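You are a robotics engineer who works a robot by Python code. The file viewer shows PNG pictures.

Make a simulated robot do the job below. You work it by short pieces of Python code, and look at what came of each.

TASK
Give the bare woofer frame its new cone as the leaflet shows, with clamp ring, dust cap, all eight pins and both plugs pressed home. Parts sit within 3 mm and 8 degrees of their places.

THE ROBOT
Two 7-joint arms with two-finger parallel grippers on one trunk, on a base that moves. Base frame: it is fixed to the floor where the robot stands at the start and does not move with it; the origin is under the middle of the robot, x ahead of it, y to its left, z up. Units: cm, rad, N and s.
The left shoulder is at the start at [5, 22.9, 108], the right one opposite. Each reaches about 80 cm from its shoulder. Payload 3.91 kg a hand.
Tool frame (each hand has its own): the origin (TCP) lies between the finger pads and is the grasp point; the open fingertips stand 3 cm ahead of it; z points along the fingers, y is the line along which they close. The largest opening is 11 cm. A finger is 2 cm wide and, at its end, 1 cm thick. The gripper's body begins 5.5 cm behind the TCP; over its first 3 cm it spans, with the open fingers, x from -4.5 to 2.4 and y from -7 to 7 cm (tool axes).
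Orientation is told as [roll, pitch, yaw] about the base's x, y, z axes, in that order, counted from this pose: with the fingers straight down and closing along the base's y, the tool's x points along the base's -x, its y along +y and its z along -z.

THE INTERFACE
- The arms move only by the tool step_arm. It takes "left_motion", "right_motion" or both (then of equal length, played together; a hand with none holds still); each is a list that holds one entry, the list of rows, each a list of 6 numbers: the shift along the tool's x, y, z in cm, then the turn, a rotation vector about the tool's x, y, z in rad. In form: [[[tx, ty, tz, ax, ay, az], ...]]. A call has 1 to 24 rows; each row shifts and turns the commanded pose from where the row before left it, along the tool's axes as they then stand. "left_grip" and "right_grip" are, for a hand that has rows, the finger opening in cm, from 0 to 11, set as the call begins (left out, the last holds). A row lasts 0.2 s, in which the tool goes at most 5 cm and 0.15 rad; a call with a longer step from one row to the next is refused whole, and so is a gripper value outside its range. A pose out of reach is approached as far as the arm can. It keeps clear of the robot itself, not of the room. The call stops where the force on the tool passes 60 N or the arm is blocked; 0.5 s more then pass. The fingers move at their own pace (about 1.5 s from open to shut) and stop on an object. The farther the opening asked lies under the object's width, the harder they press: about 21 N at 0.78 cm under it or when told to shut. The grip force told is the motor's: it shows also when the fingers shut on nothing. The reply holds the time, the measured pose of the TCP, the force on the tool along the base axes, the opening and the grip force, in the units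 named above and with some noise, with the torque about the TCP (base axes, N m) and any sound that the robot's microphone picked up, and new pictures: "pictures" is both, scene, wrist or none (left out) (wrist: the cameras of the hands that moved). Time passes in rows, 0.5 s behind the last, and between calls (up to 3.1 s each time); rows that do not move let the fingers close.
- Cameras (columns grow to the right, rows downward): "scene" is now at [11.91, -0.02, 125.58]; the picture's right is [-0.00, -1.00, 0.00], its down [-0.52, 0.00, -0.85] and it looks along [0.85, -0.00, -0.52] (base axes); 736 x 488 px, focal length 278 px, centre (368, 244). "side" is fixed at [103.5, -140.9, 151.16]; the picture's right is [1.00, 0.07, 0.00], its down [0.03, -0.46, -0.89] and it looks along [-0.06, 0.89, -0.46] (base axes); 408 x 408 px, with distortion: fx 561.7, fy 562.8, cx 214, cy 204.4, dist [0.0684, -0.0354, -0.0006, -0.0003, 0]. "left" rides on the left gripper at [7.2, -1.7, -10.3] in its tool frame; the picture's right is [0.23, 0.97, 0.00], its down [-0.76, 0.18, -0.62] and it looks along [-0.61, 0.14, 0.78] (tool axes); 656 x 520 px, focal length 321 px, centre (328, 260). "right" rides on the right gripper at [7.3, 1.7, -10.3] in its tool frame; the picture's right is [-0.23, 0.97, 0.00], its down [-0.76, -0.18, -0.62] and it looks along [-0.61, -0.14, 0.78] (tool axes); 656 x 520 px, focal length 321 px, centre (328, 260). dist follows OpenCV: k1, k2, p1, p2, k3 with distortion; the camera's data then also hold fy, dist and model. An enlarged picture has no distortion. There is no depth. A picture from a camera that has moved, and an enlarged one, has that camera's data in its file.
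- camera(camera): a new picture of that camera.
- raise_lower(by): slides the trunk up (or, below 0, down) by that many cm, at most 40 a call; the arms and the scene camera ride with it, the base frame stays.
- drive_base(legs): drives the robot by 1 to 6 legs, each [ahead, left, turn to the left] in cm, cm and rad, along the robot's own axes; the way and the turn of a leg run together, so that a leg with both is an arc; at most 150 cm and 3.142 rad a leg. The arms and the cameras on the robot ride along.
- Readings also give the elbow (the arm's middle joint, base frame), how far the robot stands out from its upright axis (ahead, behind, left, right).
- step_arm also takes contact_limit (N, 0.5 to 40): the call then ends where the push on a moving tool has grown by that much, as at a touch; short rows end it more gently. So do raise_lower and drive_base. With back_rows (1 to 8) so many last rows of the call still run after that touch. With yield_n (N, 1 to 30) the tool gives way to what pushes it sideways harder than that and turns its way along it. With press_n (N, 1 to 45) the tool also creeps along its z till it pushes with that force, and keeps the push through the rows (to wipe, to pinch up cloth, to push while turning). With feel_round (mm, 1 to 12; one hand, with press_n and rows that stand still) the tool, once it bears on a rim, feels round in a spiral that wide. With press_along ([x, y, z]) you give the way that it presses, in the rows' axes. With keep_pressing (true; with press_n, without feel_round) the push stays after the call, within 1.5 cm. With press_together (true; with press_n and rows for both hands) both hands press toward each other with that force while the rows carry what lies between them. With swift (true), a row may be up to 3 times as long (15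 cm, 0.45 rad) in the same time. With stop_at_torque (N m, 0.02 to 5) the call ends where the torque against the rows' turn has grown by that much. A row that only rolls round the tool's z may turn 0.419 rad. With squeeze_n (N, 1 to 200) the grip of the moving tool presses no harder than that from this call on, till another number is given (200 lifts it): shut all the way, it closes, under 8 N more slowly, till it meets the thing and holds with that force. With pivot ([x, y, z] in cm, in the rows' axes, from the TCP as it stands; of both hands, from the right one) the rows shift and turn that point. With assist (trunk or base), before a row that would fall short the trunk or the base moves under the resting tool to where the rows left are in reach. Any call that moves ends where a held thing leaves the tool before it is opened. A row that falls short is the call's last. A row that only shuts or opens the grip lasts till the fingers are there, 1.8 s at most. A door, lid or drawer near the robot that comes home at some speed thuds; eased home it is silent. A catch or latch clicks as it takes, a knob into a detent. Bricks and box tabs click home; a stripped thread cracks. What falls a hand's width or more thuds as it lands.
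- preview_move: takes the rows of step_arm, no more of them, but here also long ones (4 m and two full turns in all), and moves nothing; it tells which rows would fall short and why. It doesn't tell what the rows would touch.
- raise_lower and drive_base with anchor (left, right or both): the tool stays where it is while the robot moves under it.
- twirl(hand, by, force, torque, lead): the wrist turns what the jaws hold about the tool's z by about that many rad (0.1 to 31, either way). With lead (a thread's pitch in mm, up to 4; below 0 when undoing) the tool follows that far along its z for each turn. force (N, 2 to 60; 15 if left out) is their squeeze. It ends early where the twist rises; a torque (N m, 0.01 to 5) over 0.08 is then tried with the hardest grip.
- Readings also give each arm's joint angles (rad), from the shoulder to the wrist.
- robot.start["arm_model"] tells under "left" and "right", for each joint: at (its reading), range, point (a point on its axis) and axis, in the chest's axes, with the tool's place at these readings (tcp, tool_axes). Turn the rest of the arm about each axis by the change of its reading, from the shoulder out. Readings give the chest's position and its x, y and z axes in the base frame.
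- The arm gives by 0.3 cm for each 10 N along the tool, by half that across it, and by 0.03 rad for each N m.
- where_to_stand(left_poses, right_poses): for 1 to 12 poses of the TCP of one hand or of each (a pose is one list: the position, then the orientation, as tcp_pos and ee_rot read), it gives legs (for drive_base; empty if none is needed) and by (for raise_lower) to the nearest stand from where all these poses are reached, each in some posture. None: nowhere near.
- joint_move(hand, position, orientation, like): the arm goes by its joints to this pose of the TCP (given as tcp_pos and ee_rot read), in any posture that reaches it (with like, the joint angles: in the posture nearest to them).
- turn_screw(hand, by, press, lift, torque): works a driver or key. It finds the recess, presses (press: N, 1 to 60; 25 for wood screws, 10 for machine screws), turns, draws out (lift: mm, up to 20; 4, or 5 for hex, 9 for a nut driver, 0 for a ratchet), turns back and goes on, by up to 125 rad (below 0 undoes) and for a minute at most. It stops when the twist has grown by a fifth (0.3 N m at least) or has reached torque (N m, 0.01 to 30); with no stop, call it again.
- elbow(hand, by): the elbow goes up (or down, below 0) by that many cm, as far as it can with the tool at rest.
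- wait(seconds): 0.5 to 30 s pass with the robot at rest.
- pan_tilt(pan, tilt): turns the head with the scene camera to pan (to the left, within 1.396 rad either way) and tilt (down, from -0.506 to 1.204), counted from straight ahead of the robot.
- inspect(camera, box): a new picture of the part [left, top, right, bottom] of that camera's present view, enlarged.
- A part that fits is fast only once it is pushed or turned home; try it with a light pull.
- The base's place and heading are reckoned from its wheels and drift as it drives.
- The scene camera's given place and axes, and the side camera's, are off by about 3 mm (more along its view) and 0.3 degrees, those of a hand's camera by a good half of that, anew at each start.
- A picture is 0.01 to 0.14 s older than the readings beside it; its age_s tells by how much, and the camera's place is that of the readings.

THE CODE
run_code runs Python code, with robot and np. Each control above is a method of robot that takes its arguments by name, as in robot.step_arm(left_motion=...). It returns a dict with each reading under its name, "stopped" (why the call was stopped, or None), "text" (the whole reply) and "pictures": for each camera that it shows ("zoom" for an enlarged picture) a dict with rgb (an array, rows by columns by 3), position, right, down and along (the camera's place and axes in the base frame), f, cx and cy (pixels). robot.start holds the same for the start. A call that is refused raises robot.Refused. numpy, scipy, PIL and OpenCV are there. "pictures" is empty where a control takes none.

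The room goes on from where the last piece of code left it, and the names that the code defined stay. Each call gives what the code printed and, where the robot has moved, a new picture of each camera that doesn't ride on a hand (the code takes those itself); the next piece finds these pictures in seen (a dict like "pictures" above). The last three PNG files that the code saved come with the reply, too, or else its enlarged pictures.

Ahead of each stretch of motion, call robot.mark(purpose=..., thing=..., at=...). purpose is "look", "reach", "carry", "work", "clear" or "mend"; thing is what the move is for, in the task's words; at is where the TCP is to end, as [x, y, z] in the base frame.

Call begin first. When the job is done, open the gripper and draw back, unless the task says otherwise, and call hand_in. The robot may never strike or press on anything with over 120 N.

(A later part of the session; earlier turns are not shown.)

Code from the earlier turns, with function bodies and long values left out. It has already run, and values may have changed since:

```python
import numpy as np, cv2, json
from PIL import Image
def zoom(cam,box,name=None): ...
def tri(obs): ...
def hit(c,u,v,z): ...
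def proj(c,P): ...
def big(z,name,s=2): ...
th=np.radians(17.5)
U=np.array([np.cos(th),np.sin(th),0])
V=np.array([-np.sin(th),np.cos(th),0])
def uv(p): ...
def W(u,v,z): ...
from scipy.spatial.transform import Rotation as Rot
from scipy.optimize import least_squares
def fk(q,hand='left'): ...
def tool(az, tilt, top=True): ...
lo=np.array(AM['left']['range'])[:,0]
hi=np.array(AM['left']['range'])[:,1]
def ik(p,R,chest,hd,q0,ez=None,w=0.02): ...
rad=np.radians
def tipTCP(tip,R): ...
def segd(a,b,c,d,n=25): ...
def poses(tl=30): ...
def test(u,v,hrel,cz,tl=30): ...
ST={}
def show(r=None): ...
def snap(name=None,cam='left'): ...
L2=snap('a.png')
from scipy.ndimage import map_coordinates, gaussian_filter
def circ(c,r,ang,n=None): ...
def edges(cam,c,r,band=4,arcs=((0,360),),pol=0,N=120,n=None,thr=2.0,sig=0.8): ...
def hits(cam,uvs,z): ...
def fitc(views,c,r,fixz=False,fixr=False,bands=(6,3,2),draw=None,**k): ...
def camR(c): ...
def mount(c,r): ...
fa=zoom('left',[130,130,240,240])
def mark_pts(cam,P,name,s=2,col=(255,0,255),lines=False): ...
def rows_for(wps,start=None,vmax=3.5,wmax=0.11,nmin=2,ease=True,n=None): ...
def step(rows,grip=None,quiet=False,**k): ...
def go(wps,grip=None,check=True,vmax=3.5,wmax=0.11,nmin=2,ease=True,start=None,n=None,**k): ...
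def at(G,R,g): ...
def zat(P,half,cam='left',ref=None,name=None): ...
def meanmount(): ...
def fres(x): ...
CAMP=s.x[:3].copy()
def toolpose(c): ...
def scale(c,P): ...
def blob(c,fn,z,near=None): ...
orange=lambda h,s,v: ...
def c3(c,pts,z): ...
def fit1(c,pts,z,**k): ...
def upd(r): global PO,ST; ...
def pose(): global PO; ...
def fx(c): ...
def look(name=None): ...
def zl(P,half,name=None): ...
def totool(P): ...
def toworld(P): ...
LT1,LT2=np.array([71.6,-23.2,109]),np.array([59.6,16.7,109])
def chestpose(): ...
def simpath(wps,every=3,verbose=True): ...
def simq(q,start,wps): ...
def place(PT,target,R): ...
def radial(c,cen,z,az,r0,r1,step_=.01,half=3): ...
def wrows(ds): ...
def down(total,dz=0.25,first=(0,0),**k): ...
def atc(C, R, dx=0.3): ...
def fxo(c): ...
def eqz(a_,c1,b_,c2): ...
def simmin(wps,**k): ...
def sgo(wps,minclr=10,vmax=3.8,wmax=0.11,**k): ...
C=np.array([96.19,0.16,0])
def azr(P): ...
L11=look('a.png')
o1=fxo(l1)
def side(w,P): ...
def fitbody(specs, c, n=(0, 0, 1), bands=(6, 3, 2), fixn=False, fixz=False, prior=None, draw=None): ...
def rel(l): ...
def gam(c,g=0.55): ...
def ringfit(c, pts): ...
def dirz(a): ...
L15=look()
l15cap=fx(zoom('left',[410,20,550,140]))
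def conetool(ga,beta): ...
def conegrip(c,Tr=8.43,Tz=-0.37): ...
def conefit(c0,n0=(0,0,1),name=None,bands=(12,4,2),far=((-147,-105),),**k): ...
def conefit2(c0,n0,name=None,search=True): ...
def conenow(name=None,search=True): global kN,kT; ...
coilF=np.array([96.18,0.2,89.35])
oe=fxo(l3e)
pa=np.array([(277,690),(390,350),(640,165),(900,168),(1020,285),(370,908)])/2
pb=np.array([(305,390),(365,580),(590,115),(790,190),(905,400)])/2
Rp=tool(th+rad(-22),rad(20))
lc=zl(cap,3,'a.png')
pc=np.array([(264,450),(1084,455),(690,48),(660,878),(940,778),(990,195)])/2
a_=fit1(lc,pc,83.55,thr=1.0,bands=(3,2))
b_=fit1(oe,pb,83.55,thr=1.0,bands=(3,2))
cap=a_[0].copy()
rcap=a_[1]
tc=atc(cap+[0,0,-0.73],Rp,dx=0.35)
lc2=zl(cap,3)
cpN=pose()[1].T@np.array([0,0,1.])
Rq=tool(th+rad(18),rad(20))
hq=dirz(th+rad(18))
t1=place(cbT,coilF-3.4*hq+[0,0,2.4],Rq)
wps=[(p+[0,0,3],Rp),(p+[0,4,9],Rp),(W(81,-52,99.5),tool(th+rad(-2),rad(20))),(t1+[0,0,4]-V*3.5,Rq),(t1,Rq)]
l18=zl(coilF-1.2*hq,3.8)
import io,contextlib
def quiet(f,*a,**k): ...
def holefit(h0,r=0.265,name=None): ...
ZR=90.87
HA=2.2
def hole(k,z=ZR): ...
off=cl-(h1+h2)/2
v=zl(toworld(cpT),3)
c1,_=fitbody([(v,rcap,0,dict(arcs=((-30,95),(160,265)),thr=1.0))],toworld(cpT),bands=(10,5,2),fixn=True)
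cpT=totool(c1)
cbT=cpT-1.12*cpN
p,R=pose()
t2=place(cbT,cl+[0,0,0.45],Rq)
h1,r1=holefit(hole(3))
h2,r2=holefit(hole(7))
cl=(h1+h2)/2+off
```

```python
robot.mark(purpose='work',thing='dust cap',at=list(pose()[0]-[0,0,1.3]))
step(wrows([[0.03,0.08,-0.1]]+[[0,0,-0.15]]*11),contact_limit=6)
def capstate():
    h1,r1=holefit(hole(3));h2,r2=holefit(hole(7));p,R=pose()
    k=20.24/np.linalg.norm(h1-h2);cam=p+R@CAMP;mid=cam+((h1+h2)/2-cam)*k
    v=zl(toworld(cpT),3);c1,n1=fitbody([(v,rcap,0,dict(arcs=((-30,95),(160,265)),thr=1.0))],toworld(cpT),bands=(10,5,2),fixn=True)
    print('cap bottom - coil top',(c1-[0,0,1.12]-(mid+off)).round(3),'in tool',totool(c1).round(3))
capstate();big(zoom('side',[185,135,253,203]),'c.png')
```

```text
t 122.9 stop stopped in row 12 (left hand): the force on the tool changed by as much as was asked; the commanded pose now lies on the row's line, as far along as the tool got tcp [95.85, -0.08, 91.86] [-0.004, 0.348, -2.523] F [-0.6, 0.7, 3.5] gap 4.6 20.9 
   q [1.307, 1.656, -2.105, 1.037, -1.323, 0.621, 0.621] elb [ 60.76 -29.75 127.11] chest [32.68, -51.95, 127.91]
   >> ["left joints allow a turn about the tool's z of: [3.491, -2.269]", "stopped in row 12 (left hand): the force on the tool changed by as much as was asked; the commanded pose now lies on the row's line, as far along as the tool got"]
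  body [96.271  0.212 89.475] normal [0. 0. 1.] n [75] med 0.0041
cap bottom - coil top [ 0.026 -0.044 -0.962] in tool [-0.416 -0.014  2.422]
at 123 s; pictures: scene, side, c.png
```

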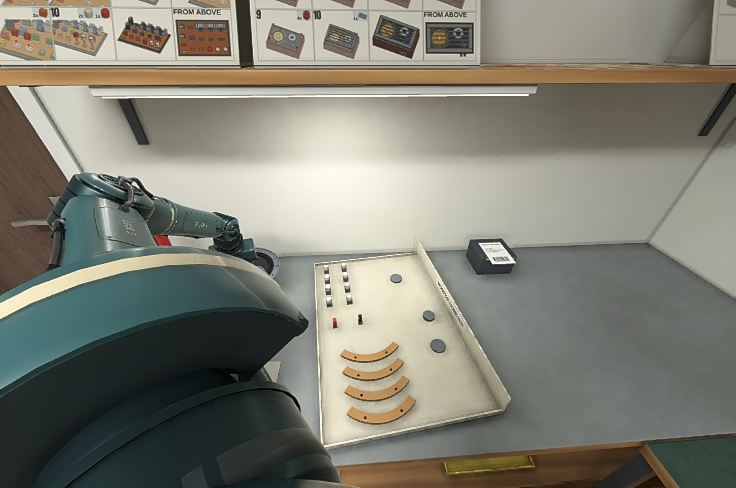

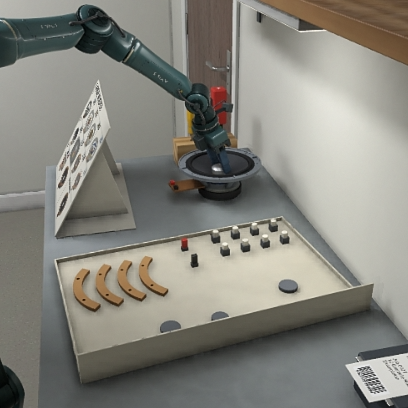

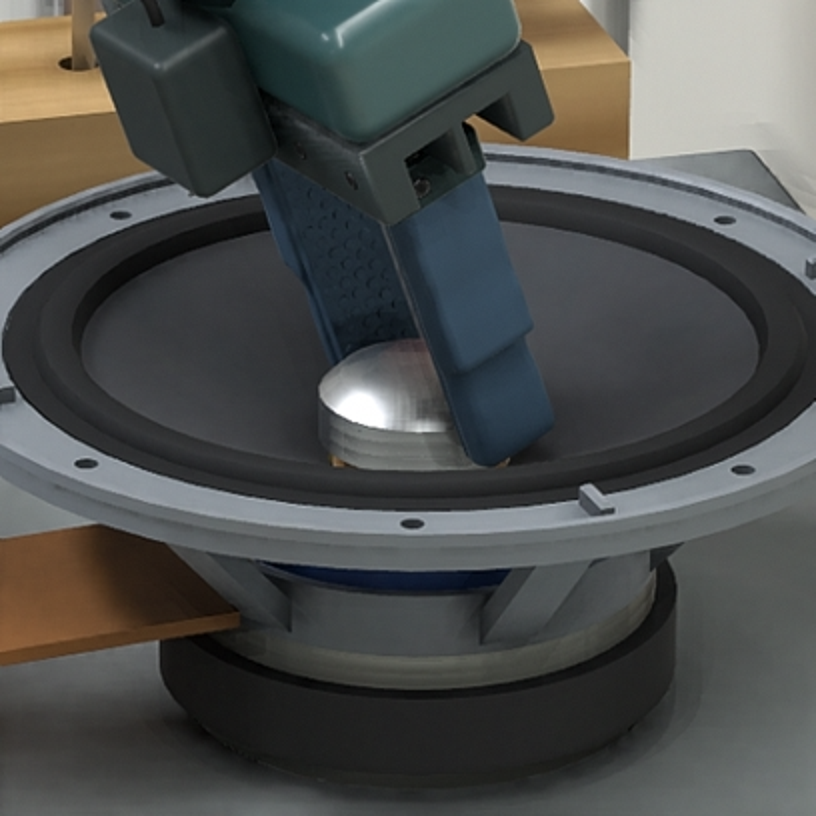

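```python
step(wrows([[0,0,-0.08]]*10),contact_limit=12)
capstate();big(zoom('side',[185,135,253,203]),'c.png')
```

```text
t 125.2 stop None tcp [95.68, -0.14, 91.51] [-0.004, 0.352, -2.521] F [-2.4, 0.2, 14.7] gap 4.65 21.0 
   q [1.297, 1.642, -2.121, 1.023, -1.297, 0.602, 0.613] elb [ 61.03 -30.01 127.35] chest [32.64, -52.0, 128.07]
   >> ["left joints allow a turn about the tool's z of: [3.491, -2.269]", 'heard: snap']
  body [96.125  0.176 89.317] normal [0. 0. 1.] n [75] med 0.004
cap bottom - coil top [ 0.006 -0.008 -1.079] in tool [-0.361 -0.016  2.248]
at 125 s; pictures: scene, side, c.png
```

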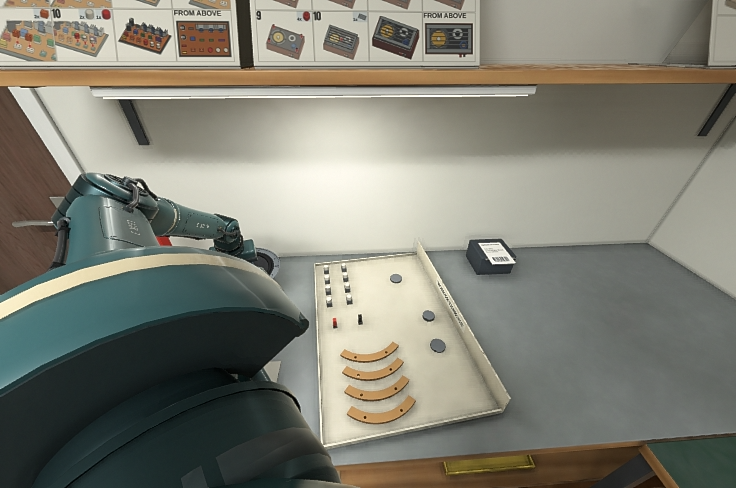

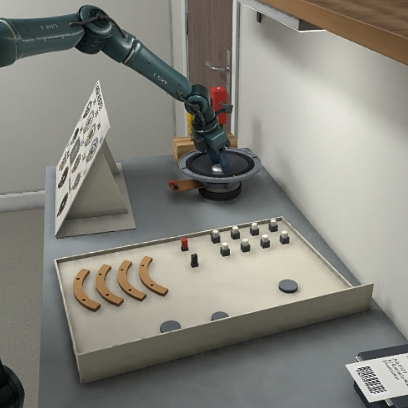

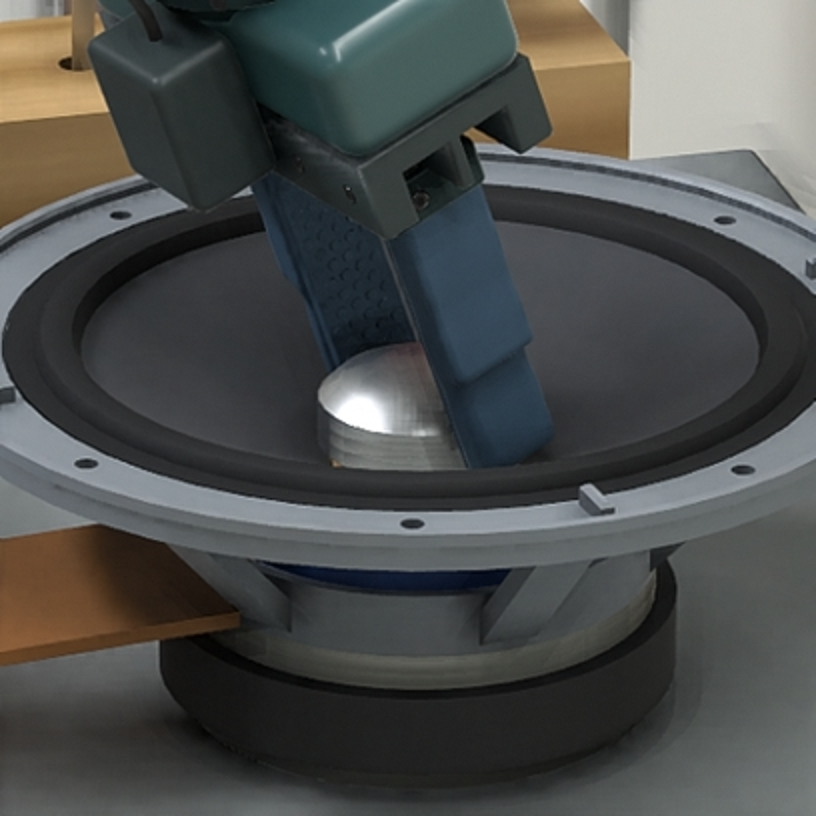

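```python
step(wrows([[0,0,0.2],[0,0,0.2]]))
step(wrows([[0,0,0.07]]*5),contact_limit=3)
cpT=np.array([-0.361,-0.016,2.248]);capstate();big(zoom('side',[185,135,253,203]),'c.png')
```

```text
t 125.7 stop None tcp [95.68, -0.13, 91.51] [-0.006, 0.349, -2.522] F [-0.8, -0.8, 6.9] gap 4.6 20.9 
   q [1.297, 1.648, -2.115, 1.028, -1.304, 0.606, 0.616] elb [ 60.57 -29.83 127.17] chest [32.68, -51.99, 127.84]
   >> ["left joints allow a turn about the tool's z of: [3.491, -2.269]"]
t 127.0 stop None tcp [95.88, -0.06, 91.74] [-0.005, 0.345, -2.525] F [-1.2, 0.0, 0.4] gap 4.6 20.9 
   q [1.299, 1.653, -2.105, 1.035, -1.316, 0.618, 0.618] elb [ 61.1  -29.83 127.23] chest [32.63, -51.86, 127.96]
   >> ["left joints allow a turn about the tool's z of: [3.491, -2.269]"]
  body [96.219  0.198 89.524] normal [0. 0. 1.] n [75] med 0.004
cap bottom - coil top [-0.034 -0.045 -0.968] in tool [-0.362 -0.016  2.243]
at 127 s; pictures: scene, side, c.png
```

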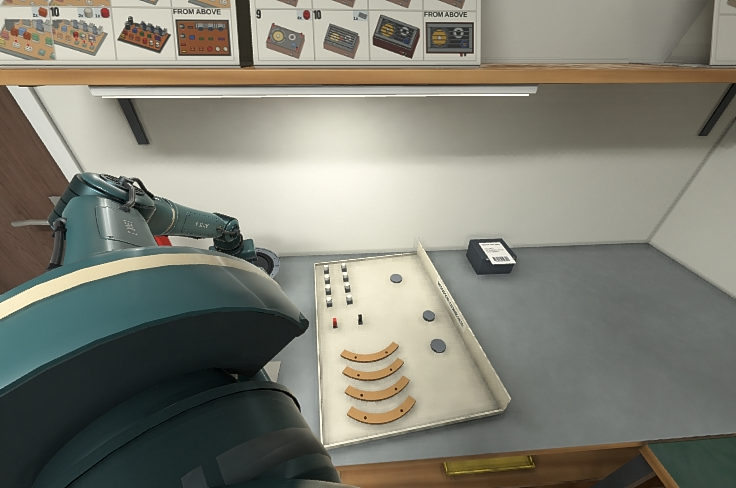

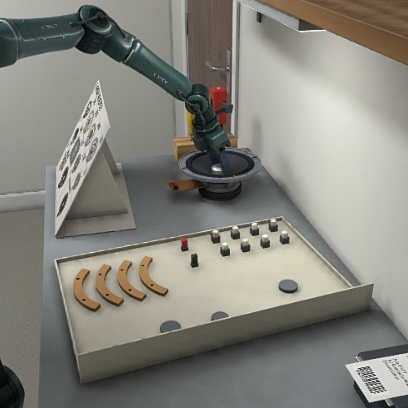

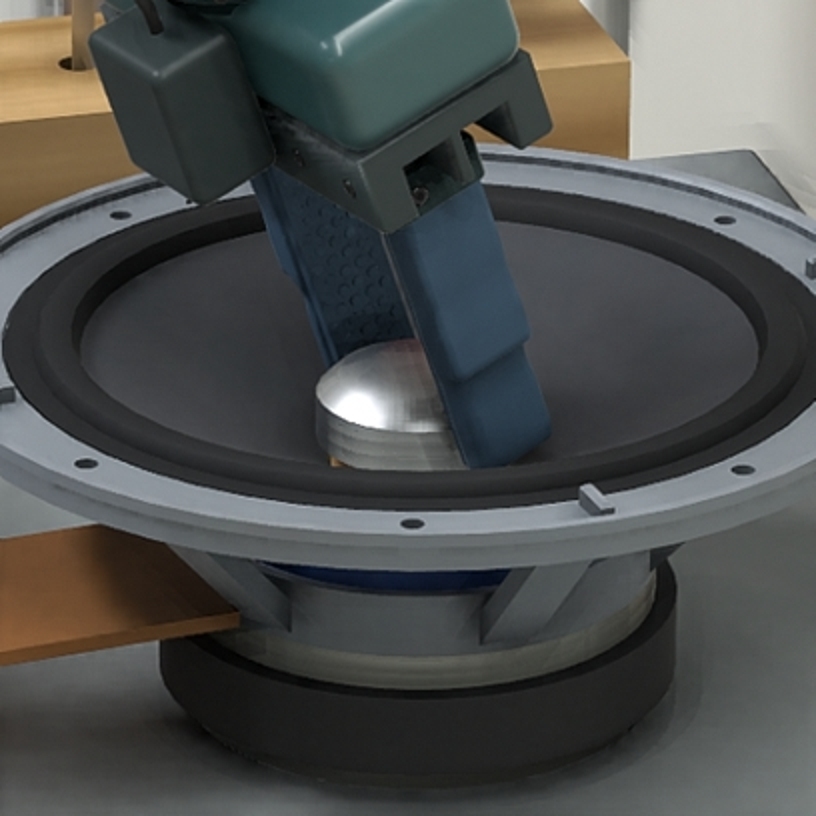

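```python
robot.mark(purpose='clear',thing='dust cap',at=list(pose()[0]+[0,0,6]))
step(wrows([[0.02,0.03,-0.12]]),quiet=True)
step(wrows([[0,0,0.04],[0,0,0.1],[0,0,0.2]]),grip=5.3)
cpT0=cpT.copy();cpT=totool([96.2,0.2,89.35]);capstate();big(zoom('side',[185,135,253,203]),'c.png');look('a.png');
```

```text
t 128.7 stop None tcp [95.74, -0.11, 92.04] [0.0, 0.344, -2.52] F [-0.6, -0.7, 0.5] gap 5.31 0.0 
   q [1.3, 1.662, -2.094, 1.04, -1.318, 0.623, 0.614] elb [ 60.81 -29.67 127.26] chest [32.63, -51.86, 127.96]
   >> ["left joints allow a turn about the tool's z of: [3.491, -2.269]"]
  body [96.122  0.219 89.369] normal [0. 0. 1.] n [75] med 0.004
cap bottom - coil top [-0.04  -0.06  -1.073] in tool [-0.508  0.035  2.595]
at 129 s; pictures: scene, side, c.png, a.png
```

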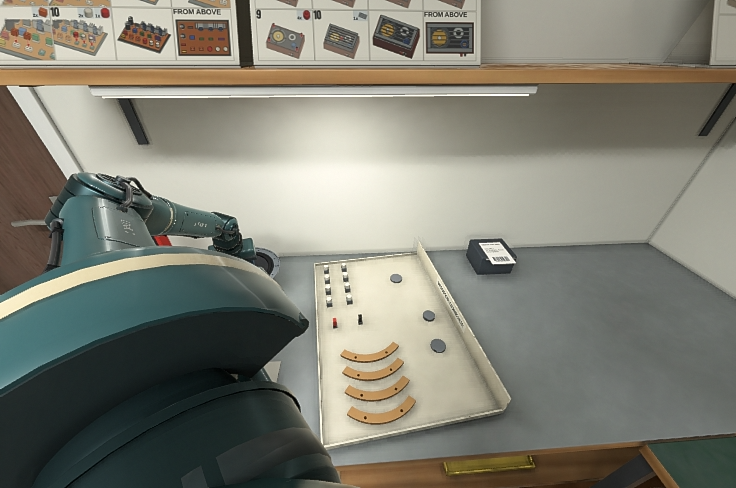

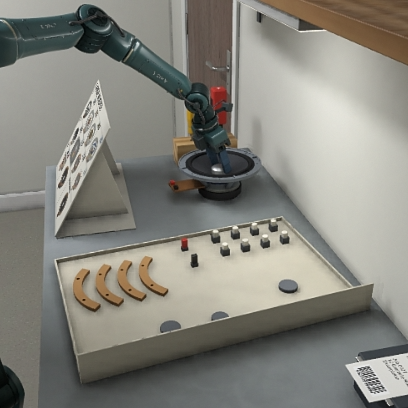

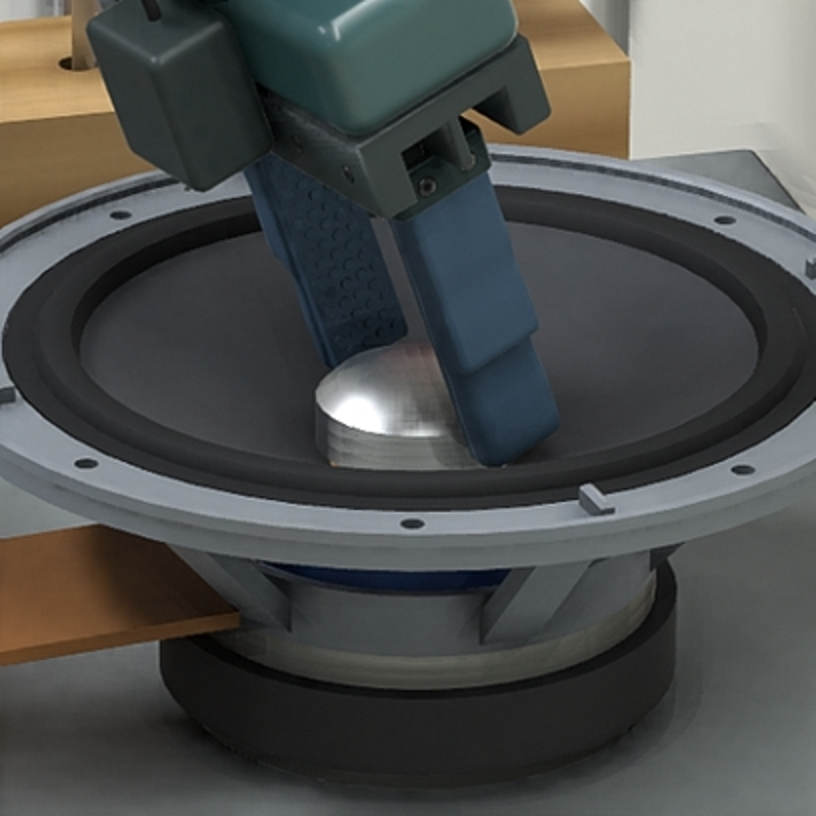

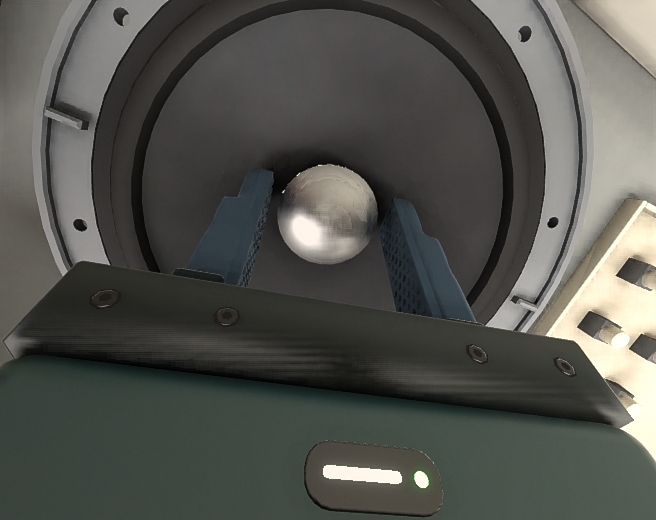

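```python
dh=zoom('side',[0,300,108,408]);big(gam(dh,.6),'a.png')
SD=robot.camera(camera='side')['pictures']['side']
ch,hd=chestpose();Rb=Rot.from_euler('z',hd).as_matrix()
P=[np.array([ch[0],ch[1],0])+Rb@np.array(x) for x in ([10,18.5,47],[16,18.5,47],[0,22,85],[-5,22,85],[0,22,70],[11,17,2])]
print(proj(SD,P).round(0),[uv(p) for p in P]);print(proj(SD,[W(43.7,-60,82),W(43.7,-40,82),W(43.7,-80,82)]).round(0))
big(gam(SD,.7),'b.png')
```

```text
[[ 28. 394.]
 [ 43. 406.]
 [-10. 240.]
 [-22. 233.]
 [  1. 294.]
 [ 48. 522.]] [array([ 36.29, -55.95,  47.  ]), array([ 39.94, -60.71,  47.  ]), array([ 32.98, -45.88,  85.  ]), array([ 29.94, -41.91,  85.  ]), array([ 32.98, -45.88,  70.  ]), array([ 35.71, -57.65,   2.  ])]
[[ 39. 279.]
 [ 42. 233.]
 [ 35. 341.]]
at 129 s; pictures: a.png, b.png
```

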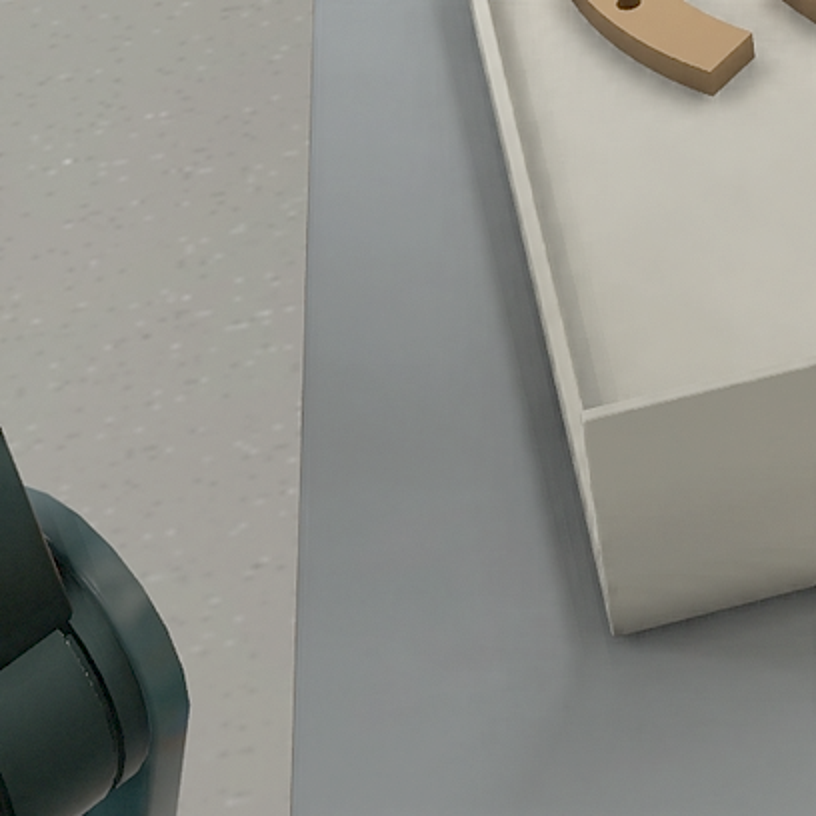

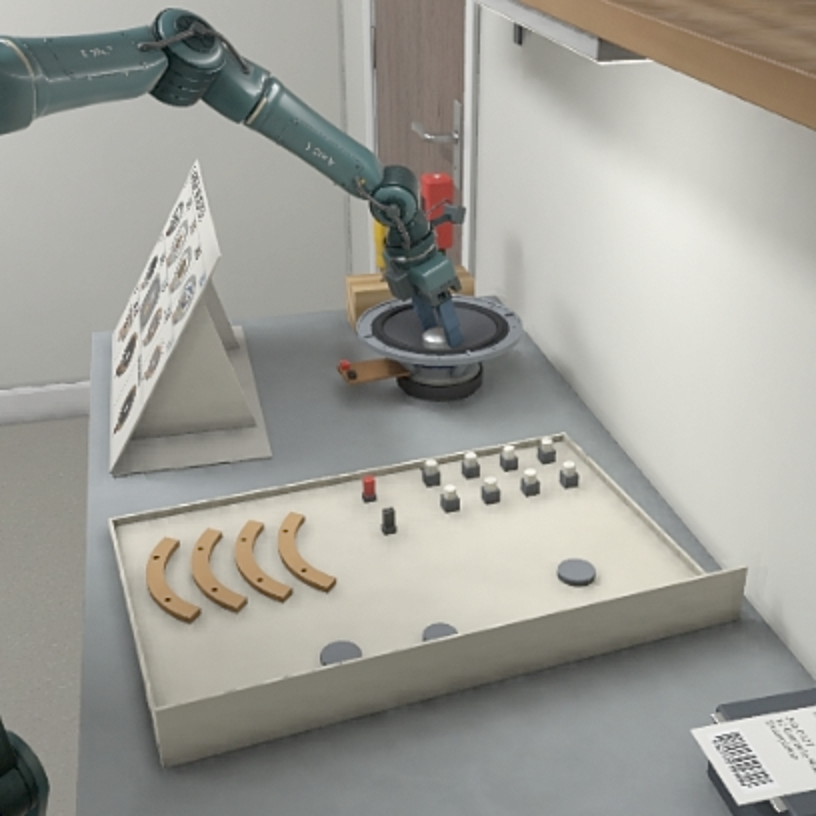

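```python
o2=fxo(L2);ofa=fxo(fa)
print('hole',tri([(o1,68.5,303),(L15,631,233)]), tri([(o1,68.5,303),(L11,41.5,160)]),tri([(ofa,781/2,19/2),(L15,631,233)]))
ZA=83.25
AH=[(hit(ofa,781/2,19/2,ZA),hit(o1,68.5,303,ZA)),(hit(ofa,936/2,299.5/2,ZA),hit(o1,109,388.5,ZA)),(hit(ofa,1078/2,557/2,ZA),hit(o1,146,467,ZA)),(hit(ofa,1209/2,795/2,ZA),hit(o2,281,195,ZA))]
ARC=[]
for h1,h2 in AH:
    d=h2-h1;L=np.linalg.norm(d);t=d/L;o=np.array([t[1],-t[0],0]);cen=(h1+h2)/2-o*10.12*np.cos(rad(22.5));az=np.arctan2(o[1],o[0])
    ARC.append((cen,az));print(L.round(3),cen.round(2),np.degrees(az).round(1),'mid',uv(cen+10*o))
cen,az=ARC[1]
for a in (0,10,-10): print(radial(ofa,cen,ZA,np.degrees(az)-25+a,8,12,half=.5))
for pp in ((125,320),(157,335)): d=hit(o1,*pp,ZA)-cen;print(np.linalg.norm(d[:2]),np.degrees(np.arctan2(d[1],d[0])-az))
```

```text
hole (array([ 85.8 , -44.44,  87.21]), [2.72, 2.72]) (array([ 84.62, -46.31,  83.2 ]), [0.06, 0.06]) (array([ 81.52, -39.4 ,  83.33]), [0.07, 0.07])
7.711 [ 91.63 -38.98  83.25] -155.8 mid [ 65.74 -65.9   83.25]
7.723 [ 87.44 -40.87  83.25] -155.8 mid [ 61.17 -66.43  83.25]
7.73 [ 83.26 -42.77  83.25] -155.9 mid [ 56.61 -66.97  83.25]
7.196 [ 78.86 -43.52  83.25] -150.9 mid [ 52.33 -67.23  83.25]
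[(8.28, -2.5), (8.45, -1.1), (8.55, -0.8), (8.67, -1.1), (8.82, -1.3), (8.91, -9.8), (8.97, 0.7), (9.07, 16.5), (9.13, -1.2), (10.85, 0.7), (10.91, -1.6), (10.97, 1.0), (11.04, 2.0), (11.14, 0.8), (11.23, 0.7), (11.28, 0.6), (11.36, 1.0), (11.42, 1.2), (11.69, 0.6), (11.91, -0.7), (11.97, -0.8)]
[(8.04, -0.8), (8.16, -0.7), (8.28, -1.3), (8.34, -1.6), (8.5, -1.4), (8.58, -1.1), (8.86, -0.8), (8.96, -9.7), (9.07, 13.0), (9.13, -1.0), (10.87, -4.9), (10.93, 2.7), (10.98, -0.7), (11.04, 1.6), (11.11, 2.4), (11.19, 1.1), (11.3, 0.8), (11.42, 0.8), (11.48, 0.9), (11.64, 0.8), (11.76, 0.7)]
[(8.08, -1.2), (8.23, -2.1), (8.39, -1.0), (8.51, -1.8), (8.71, -0.9), (8.87, -11.4), (8.94, 1.6), (9.06, 15.3), (9.12, -1.1), (9.46, 1.3), (9.52, -14.3), (9.59, 0.8), (10.84, -0.6), (10.95, -0.6)]
9.0530557951988 43.46014124844485
10.850627552363035 43.592426241227884
at 129 s; pictures: none, as the robot has not moved
```

```python
def ikj(p,R,chest,hd,q0,j1):
    Rb=Rot.from_euler('z',hd).as_matrix();pc=Rb.T@(p-chest);Rc=Rb.T@R
    def f(q):
        P,RR,pts=fk(q);return np.array([*(P-pc),*(20*Rot.from_matrix(RR@Rc.T).as_rotvec()),0.3*(q[0]-j1),*(0.003*(q-q0))])
    s=least_squares(f,np.clip(q0,lo+.03,hi-.03),bounds=(lo+.02,hi-.02),max_nfev=60);P,RR,pts=fk(s.x)
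    return s.x,np.linalg.norm(s.fun[:6]),[Rb@x+chest for x in pts]
def clr(pts,p): return min(segd(pts[1],pts[3],LT1,LT2)-1,segd(pts[3],pts[5],LT1,LT2),segd(pts[5],p,LT1,LT2))
def amid(i): cen,az=ARC[i];return cen+9.97*dirz(az)+[0,0,-.4]
def fmid(a): return C+9.97*dirz(rad(a))+[0,0,91.3]
tp=rad(22)
PS=[('pick0 +15',amid(0),tool(rad(-66),rad(15)),.3),('pick3 0',amid(3),tool(rad(-66),0),.3),('pick2 0',amid(2),tool(rad(-66),0),.3),('pick1 -15',amid(1),tool(rad(-66),rad(-15)),.3),('pick1 top',amid(1),tool(rad(114),rad(15)),-2.6),
('FR',fmid(339.7),tool(rad(69.7),rad(15)),1.2),('FL below',fmid(69.7),tool(rad(159.7),rad(-15)),2.6),('FL top',fmid(69.7),tool(rad(-20.3),rad(15)),-.5),('NL',fmid(159.7),tool(rad(-110.3),0),-1.8),('NR',fmid(249.7),tool(rad(-20.3),0),-.3),
('pinfar',np.array([112.5,-26.8,84.3]),tool(th+rad(-15),tp),.7),('pinnear',np.array([96.4,-27.7,84.3]),tool(th+rad(-15),tp),.7),
('h0',hole(0,91.9),tool(th+rad(10),tp),.7),('h1',hole(1,91.9),tool(th+rad(15),tp),.7),('h3',hole(3,91.9),tool(th+rad(15),tp),.7),('h4',hole(4,91.9),tool(th+rad(15),tp),.7),('h5',hole(5,91.9),tool(th+rad(10),tp),.7),
('plug',np.array([89.4,-31.4,84]),tool(th+rad(7),rad(8)),.7),('sock',np.array([82.6,-4.2,87]),tool(th+rad(7),rad(8)),.7)]
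def test(u,v,hrel,cz,j1=1.25):
    chest=W(u,v,cz);hd=th+rad(hrel);print('stand',u,v,hrel,cz,'shoulder',uv(chest+Rot.from_euler('z',hd).apply([5,22.9,0])))
    for k,tip,R,j7 in PS:
        p=tip-3*R[:,2];q,e,pts=ikj(p,R,chest,hd,np.array([j1,1.3,-1.8,1.4,-1.8,.9,j7]),j1)
        print(f'{k:10s} e={e:.2f} q={q.round(2)} elbow={uv(pts[3]).round(0)} d={np.linalg.norm(pts[5]-pts[1]):.1f} clr={clr(pts,p):.1f}')
test(19.5,-51,-52,128)
test(19.5,-54,-44,127)
```

```text
stand 19.5 -51 -52 128 shoulder [ 40.62 -40.84 128.  ]
pick0 +15  e=0.00 q=[ 1.25  1.07 -2.    1.87 -2.16  0.73  0.54] elbow=[ 71. -37. 122.] d=39.3 clr=9.2
pick3 0    e=0.00 q=[ 1.25  0.71 -2.02  1.97 -2.1   1.1   0.9 ] elbow=[ 70. -47. 119.] d=37.0 clr=11.7
pick2 0    e=0.00 q=[ 1.25  0.8  -1.98  1.91 -2.05  1.07  0.74] elbow=[ 70. -45. 120.] d=38.4 clr=11.3
pick1 -15  e=0.00 q=[ 1.25  0.71 -1.91  1.63 -1.76  1.28  0.45] elbow=[ 70. -48. 120.] d=44.7 clr=11.8
pick1 top  e=0.00 q=[ 1.25  0.71 -1.91  1.63 -1.76  1.28 -2.69] elbow=[ 70. -48. 120.] d=44.7 clr=11.8
FR         e=0.00 q=[ 1.25  1.28 -1.76  0.81 -1.56  1.09  1.42] elbow=[ 70. -31. 124.] d=57.7 clr=15.2
FL below   e=0.00 q=[ 1.25  1.47 -2.26  0.55 -0.39  0.93  2.1 ] elbow=[ 67. -25. 125.] d=59.8 clr=15.8
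FL top     e=0.00 q=[ 1.25  1.47 -2.26  0.55 -0.39  0.93 -1.04] elbow=[ 67. -25. 125.] d=59.8 clr=15.8
NL         e=0.00 q=[ 1.25  1.89 -1.9   1.4  -1.33  0.97 -1.9 ] elbow=[ 60. -16. 130.] d=49.2 clr=16.1
NR         e=0.00 q=[ 1.25  1.66 -1.77  1.49 -1.49  1.06  0.05] elbow=[ 65. -21. 128.] d=47.6 clr=17.3
pinfar     e=0.00 q=[ 1.25  0.89 -1.97  0.76 -1.48  0.65  0.64] elbow=[ 71. -42. 121.] d=58.1 clr=12.6
pinnear    e=0.00 q=[ 1.25  1.27 -1.96  1.67 -2.27  0.79  1.47] elbow=[ 70. -31. 124.] d=43.9 clr=12.4
h0         e=0.00 q=[ 1.25  1.47 -1.83  0.98 -1.53  0.76  0.69] elbow=[ 68. -26. 126.] d=55.7 clr=16.3
h1         e=0.00 q=[ 1.25  1.55 -1.92  0.93 -1.37  0.71  0.58] elbow=[ 66. -23. 127.] d=56.3 clr=16.8
h3         e=0.00 q=[ 1.25  2.01 -1.96  1.6  -1.84  0.63  0.99] elbow=[ 57. -14. 131.] d=45.3 clr=13.5
h4         e=0.00 q=[ 1.25  2.04 -1.95  1.89 -2.13  0.74  1.35] elbow=[ 56. -14. 131.] d=39.0 clr=11.3
h5         e=0.00 q=[ 1.25  1.89 -1.89  1.93 -2.18  0.85  1.44] elbow=[ 60. -16. 130.] d=38.1 clr=12.3
plug       e=0.00 q=[ 1.25  1.2  -1.92  1.74 -2.    0.99  1.76] elbow=[ 70. -33. 123.] d=42.4 clr=11.6
sock       e=0.00 q=[ 1.25  1.93 -2.05  1.82 -1.83  0.71  1.05] elbow=[ 58. -15. 130.] d=40.6 clr=10.2
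stand 19.5 -54 -44 127 shoulder [ 39. -41. 127.]
pick0 +15  e=0.00 q=[ 1.25  0.99 -1.95  1.86 -2.1   0.78  0.41] elbow=[ 69. -35. 120.] d=39.7 clr=7.7
pick3 0    e=0.00 q=[ 1.25  0.65 -1.99  1.98 -2.09  1.15  0.81] elbow=[ 68. -46. 118.] d=36.8 clr=9.7
pick2 0    e=0.00 q=[ 1.25  0.73 -1.95  1.91 -2.04  1.12  0.65] elbow=[ 69. -43. 119.] d=38.4 clr=9.4
pick1 -15  e=0.00 q=[ 1.25  0.62 -1.88  1.62 -1.78  1.35  0.39] elbow=[ 68. -46. 118.] d=44.9 clr=10.0
pick1 top  e=0.00 q=[ 1.25  0.62 -1.88  1.62 -1.78  1.35 -2.75] elbow=[ 68. -46. 118.] d=44.9 clr=10.0
FR         e=0.00 q=[ 1.25  1.09 -1.63  0.66 -1.65  1.17  1.32] elbow=[ 68. -32. 122.] d=59.0 clr=12.9
FL below   e=0.00 q=[ 1.24  1.19 -2.55  0.25 -0.05  1.08  2.01] elbow=[ 67. -28. 121.] d=61.0 clr=12.2
FL top     e=0.00 q=[ 1.24  1.19 -2.55  0.25 -0.05  1.09 -1.13] elbow=[ 67. -28. 121.] d=61.0 clr=12.2
NL         e=0.00 q=[ 1.25  1.74 -1.8   1.33 -1.37  1.06 -1.92] elbow=[ 58. -17. 128.] d=50.4 clr=14.6
NR         e=0.00 q=[ 1.25  1.51 -1.68  1.42 -1.52  1.15  0.01] elbow=[ 63. -21. 126.] d=48.8 clr=15.3
pinfar     e=0.00 q=[ 1.25  0.74 -1.89  0.65 -1.49  0.72  0.52] elbow=[ 69. -43. 119.] d=59.1 clr=10.4
pinnear    e=0.00 q=[ 1.25  1.17 -1.89  1.64 -2.23  0.83  1.35] elbow=[ 68. -30. 122.] d=44.6 clr=11.2
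h0         e=0.00 q=[ 1.25  1.3  -1.71  0.87 -1.57  0.84  0.6 ] elbow=[ 66. -27. 124.] d=57.0 clr=14.0
h1         e=0.00 q=[ 1.25  1.39 -1.8   0.81 -1.42  0.79  0.5 ] elbow=[ 65. -24. 124.] d=57.6 clr=14.5
h3         e=0.00 q=[ 1.25  1.87 -1.86  1.55 -1.8   0.7   0.9 ] elbow=[ 55. -14. 129.] d=46.5 clr=12.5
h4         e=0.00 q=[ 1.25  1.91 -1.85  1.84 -2.07  0.8   1.24] elbow=[ 54. -14. 129.] d=40.1 clr=10.6
h5         e=0.00 q=[ 1.25  1.76 -1.8   1.88 -2.13  0.9   1.34] elbow=[ 58. -16. 128.] d=39.2 clr=11.4
plug       e=0.00 q=[ 1.25  1.1  -1.85  1.71 -1.99  1.04  1.67] elbow=[ 68. -32. 122.] d=43.1 clr=10.3
sock       e=0.00 q=[ 1.25  1.81 -1.95  1.78 -1.79  0.79  0.97] elbow=[ 56. -15. 128.] d=41.6 clr=9.2
at 129 s; pictures: none, as the robot has not moved
```

```python
ch,hd=chestpose();tgtb=W(19.5,-51.3,0);Dl=tgtb-np.array([ch[0],ch[1],0]);print(Dl,uv(Dl))
Ra=tool(rad(-65.8),rad(15));ta=atc(amid(0),Ra,dx=0.75)
robot.mark(purpose='reach',thing='gasket arc',at=list(ta))
p,R=pose()
wps=[(p+[0,0,6],Rq),(W(85,-42,100.5),tool(rad(10),rad(18))),(ta-Dl+[0,0,13],Ra)]
sgo(wps,grip=2.9)
d=Rot.from_euler('z',-hd).apply(Dl)
r=upd(robot.drive_base(legs=[[float(d[0]),float(d[1]),0]]));show();print(r['robot x, y, heading'],uv(r['chest position']))
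L19=look('a.png')
```

```text
[1.39368805 8.79808352 0.        ] [3.97 7.97 0.  ]
  sim err 0.00 clr 14.2 dmax 54.5 rows 22 q [ 1.33  1.28 -1.68  2.14 -1.92  1.08  0.4 ]
t 133.6 stop None tcp [80.79, -51.52, 99.12] [-0.006, 0.262, 1.993] F [-0.6, -0.1, -0.6] gap 2.94 0.0 
   q [1.271, 1.283, -1.618, 2.149, -1.939, 1.098, 0.403] elb [ 66.06 -40.04 124.78] chest [32.77, -51.94, 128.23]
   >> ["left joints allow a turn about the tool's z of: [3.316, -2.618]"]
t 136.8 stop stopped in leg 1: the robot was blocked (the scanner: something stands in the base's way); the commanded pose is now the measured one tcp [81.4, -48.18, 99.09] [-0.004, 0.262, 1.994] F [-0.6, 0.6, 0.2] gap 2.94 0.1 
   q [1.271, 1.285, -1.618, 2.149, -1.939, 1.096, 0.403] elb [ 67.58 -37.12 124.88] chest [33.22, -48.66, 128.07]
   >> ['stops so far: 1', "stopped in leg 1: the robot was blocked (the scanner: something stands in the base's way); the commanded pose is now the measured one"]
[33.37, -48.62, -0.615] [ 17.05 -56.4  128.07]
at 137 s; pictures: scene, side, a.png
```

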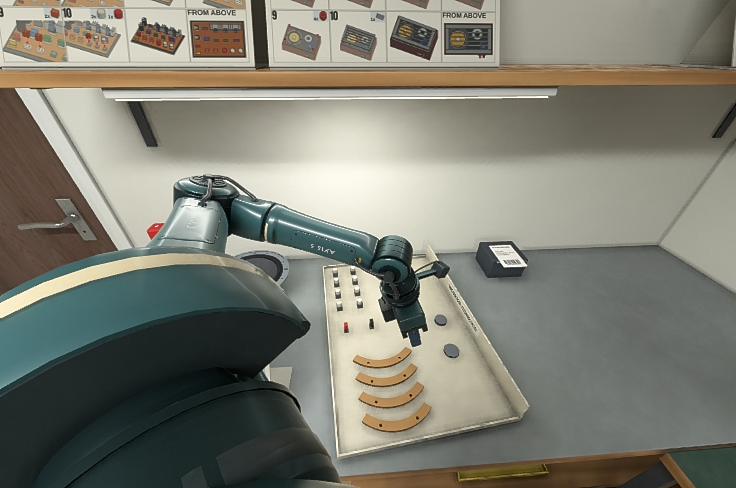

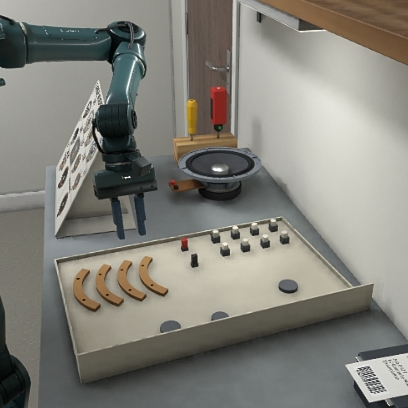

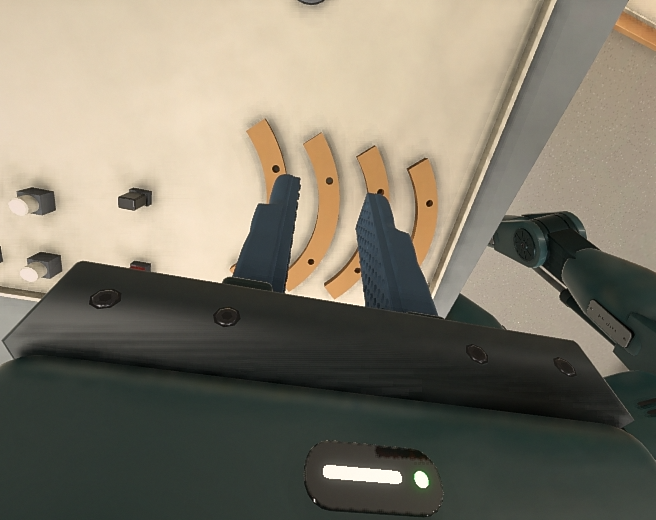

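```python
ch,hd=chestpose();Dl=U*(-0.5)+V*6.3
d=Rot.from_euler('z',-hd).apply(Dl)
r=upd(robot.drive_base(legs=[[float(d[0]),float(d[1]),0]]));show();print(r['robot x, y, heading'],uv(r['chest position']))
L19=look('a.png');big(fx(zoom('left',[210,95,470,305])),'b.png')
```

```text
t 138.3 stop None tcp [79.1, -42.7, 98.95] [-0.004, 0.262, 1.993] F [0.6, 0.8, 0.4] gap 2.94 0.1 
   q [1.269, 1.285, -1.618, 2.149, -1.939, 1.096, 0.403] elb [ 67.06 -30.94 125.02] chest [30.93, -42.97, 128.12]
   >> ['stops so far: 1']
[30.97, -42.94, -0.616] [ 16.58 -50.28 128.12]
at 138 s; pictures: scene, side, a.png, b.png
```

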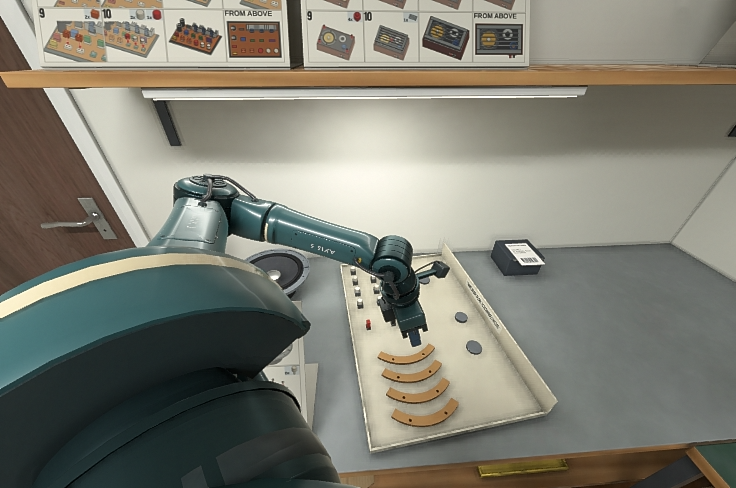

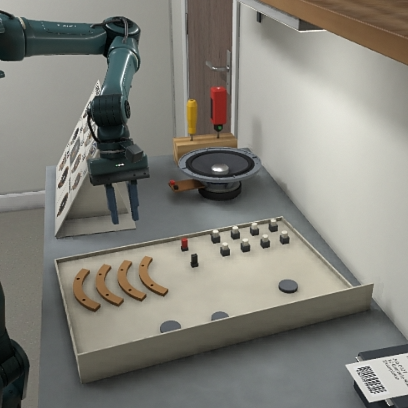

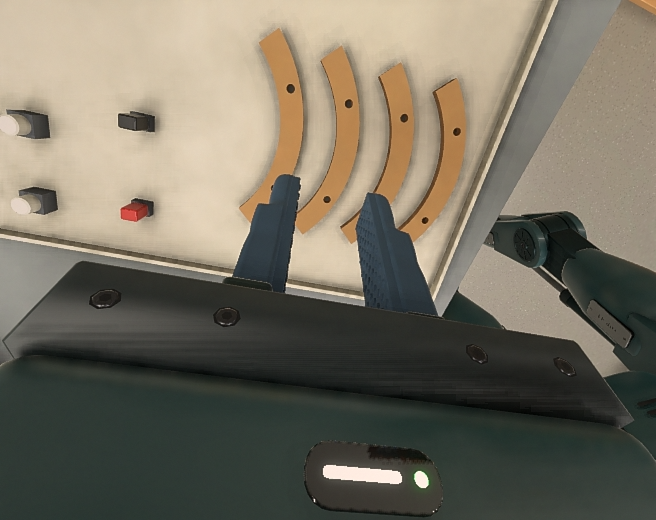

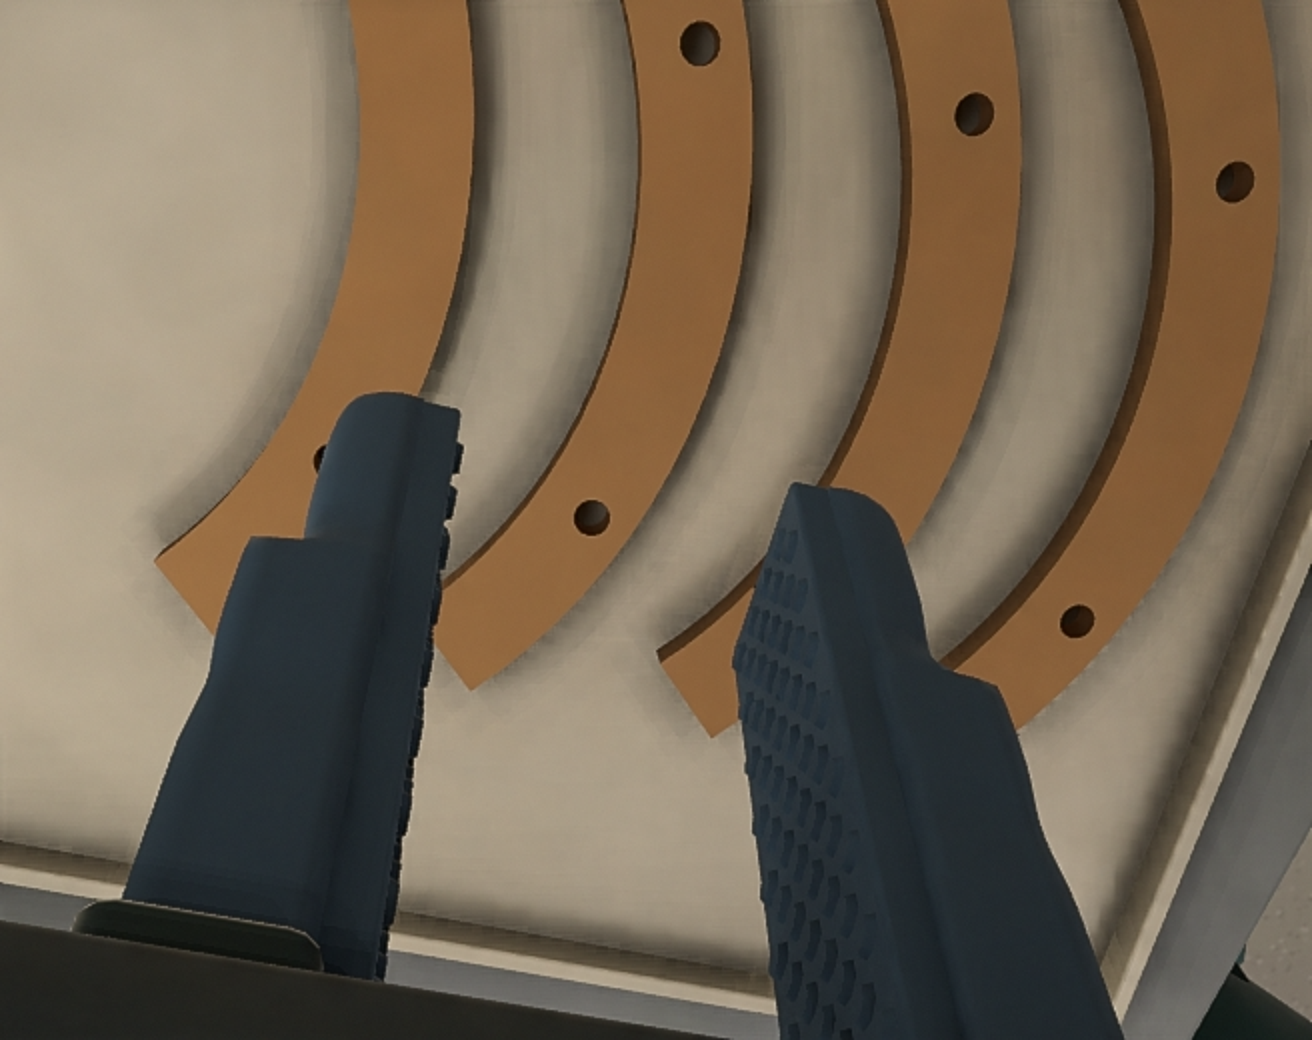

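```python
def occluded(cam,P,gap=None,m=0.08):
    p,R=cam['tp'];gap=cam.get('gap',ST['left_finger_gap']) if gap is None else gap
    o=R.T@(cam['position']-p);Q=(np.atleast_2d(P)-p)@R;d=Q-o;occ=np.zeros(len(Q),bool);g=gap/2
    for lo_,hi_ in [([-1,g,-6],[1,g+1.05,3]),([-1,-g-1.05,-6],[1,-g,3]),([-1.05,g,-6],[1.05,g+1.45,.8]),([-1.05,-g-1.45,-6],[1.05,-g,.8]),([-2.4,-7.2,-9],[2.4,7.2,-5.4])]:
        lo_=np.array(lo_)-m;hi_=np.array(hi_)+m
        with np.errstate(divide='ignore',invalid='ignore'):
            t0=(lo_-o)/d;t1=(hi_-o)/d
        tn=np.minimum(t0,t1).max(1);tf=np.maximum(t0,t1).min(1);occ|=(tn<tf)&(tn<1)&(tf>0)
    return occ
def arcmodel():
    X=[];Nn=[]
    for a in np.radians(np.arange(-42,42.1,1.5)):
        e=dirz(a);X+=[9.07*e,10.87*e];Nn+=[-e,e]
    for s_ in (-1,1):
        a=rad(43.55)*s_
        for r_ in np.arange(9.25,10.75,.1): X.append(r_*dirz(a));Nn.append(s_*dirz(a+np.pi/2))
        for b in np.radians(np.arange(0,360,12)): X.append(10.12*dirz(rad(22.5)*s_)+0.262*dirz(b));Nn.append(-dirz(b))
    return np.array(X)-[9.97,0,0],np.array(Nn)
AX,AN=arcmodel()
def modelfit(cam,X,Nn,t,Rm,bands=(0.3,0.12,0.05),dof=(0,1,2,5),thr=2.0,draw=None,first=True,wtilt=0):
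    img=gaussian_filter(cam['rgb'].astype(float),(.8,.8,0));H,Wd=img.shape[:2];t=np.array(t,float)
    for b in bands:
        P=X@Rm.T+t;N_=Nn@Rm.T;T_=np.cross(Rm[:,2],N_)
        vis=~occluded(cam,P,m=b+.05)
        p=proj(cam,P);tt=proj(cam,P+.01*T_)-p;tt/=np.linalg.norm(tt,axis=1)[:,None];nn=np.stack([tt[:,1],-tt[:,0]],1);nn*=np.sign(np.sum(nn*(proj(cam,P+.01*N_)-p),1))[:,None]
        idx=[];E=[]
        for i in np.where(vis)[0]:
            bp=max(2.5,b*scale(cam,P[i]));s=np.arange(-bp,bp+.01,.25);q=p[i]+s[:,None]*nn[i]
            if q.min()<2 or q[:,0].max()>Wd-3 or q[:,1].max()>H-3: continue
            v=np.stack([map_coordinates(img[...,k],[q[:,1]-.5,q[:,0]-.5],order=1) for k in range(3)],1)
            m=np.convolve(np.linalg.norm(np.gradient(v,.25,axis=0),axis=1)/1.732,[1/9,2/9,3/9,2/9,1/9],'same')
            pk=[j for j in range(2,len(s)-2) if m[j]>=m[j-1] and m[j]>m[j+1] and m[j]>max(thr,.3*m.max())]
            if not pk: continue
            j=pk[0] if first else max(pk,key=lambda j:m[j]);den=m[j-1]-2*m[j]+m[j+1];o=.5*(m[j-1]-m[j+1])/den if den<0 else 0
            idx.append(i);E.append(p[i]+(s[j]+o*.25)*nn[i])
        idx=np.array(idx);E=np.array(E);sc=np.array([scale(cam,x) for x in P[idx]])
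        def ap(x):
            z=np.zeros(6);z[list(dof)]=x;return t+z[:3],Rot.from_rotvec(z[3:]).as_matrix()@Rm
        def f(x):
            t1,R1=ap(x);return np.sum((proj(cam,X[idx]@R1.T+t1)-E)*nn[idx],1)/sc
        s_=least_squares(f,np.zeros(len(dof)),loss='cauchy',f_scale=max(0.008,b/10));t,Rm=ap(s_.x)
    if draw:
        im=cv2.resize(cam['rgb'],None,fx=2,fy=2,interpolation=cv2.INTER_CUBIC).copy()
        for q in proj(cam,X@Rm.T+t): cv2.circle(im,(int(q[0]*2),int(q[1]*2)),1,(0,255,0),-1)
        for q in E: cv2.circle(im,(int(q[0]*2),int(q[1]*2)),2,(255,0,255),-1)
        Image.fromarray(im).save(draw)
    print('  model',t.round(3),'az',np.degrees(np.arctan2(Rm[1,0],Rm[0,0])).round(2),'normal',Rm[:,2].round(3),'n',len(idx),'med',np.median(abs(s_.fun)).round(4));return t,Rm
def Rz(a): return Rot.from_euler('z',a).as_matrix()
l19=fx(zoom('left',[205,10,500,250]))
print(hit(L19,290.5,89,ZA),AH[0][1]);sh=hit(L19,290.5,89,ZA)-AH[0][1]
ARCS=[]
for i in range(4):
    cen=ARC[0][0]+(ARC[1][0]-ARC[0][0])*i+sh;az=rad(-155.8)
    ARCS.append(modelfit(l19,AX,AN,cen+9.97*dirz(az),Rz(az),draw='a.png' if i==0 else None))
```

```text
[ 84.65261861 -46.5615769   83.25      ] [ 84.68339031 -46.3275076   83.25      ]
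  model [ 82.514 -43.307  83.181] az -155.88 normal [0. 0. 1.] n 155 med 0.0049
  model [ 78.311 -45.189  83.176] az -155.94 normal [0. 0. 1.] n 187 med 0.0072
  model [ 74.097 -47.064  83.147] az -155.98 normal [0. 0. 1.] n 142 med 0.007
  model [ 69.861 -48.997  83.052] az -155.75 normal [0. 0. 1.] n 171 med 0.0081
at 138 s; pictures: a.png
```

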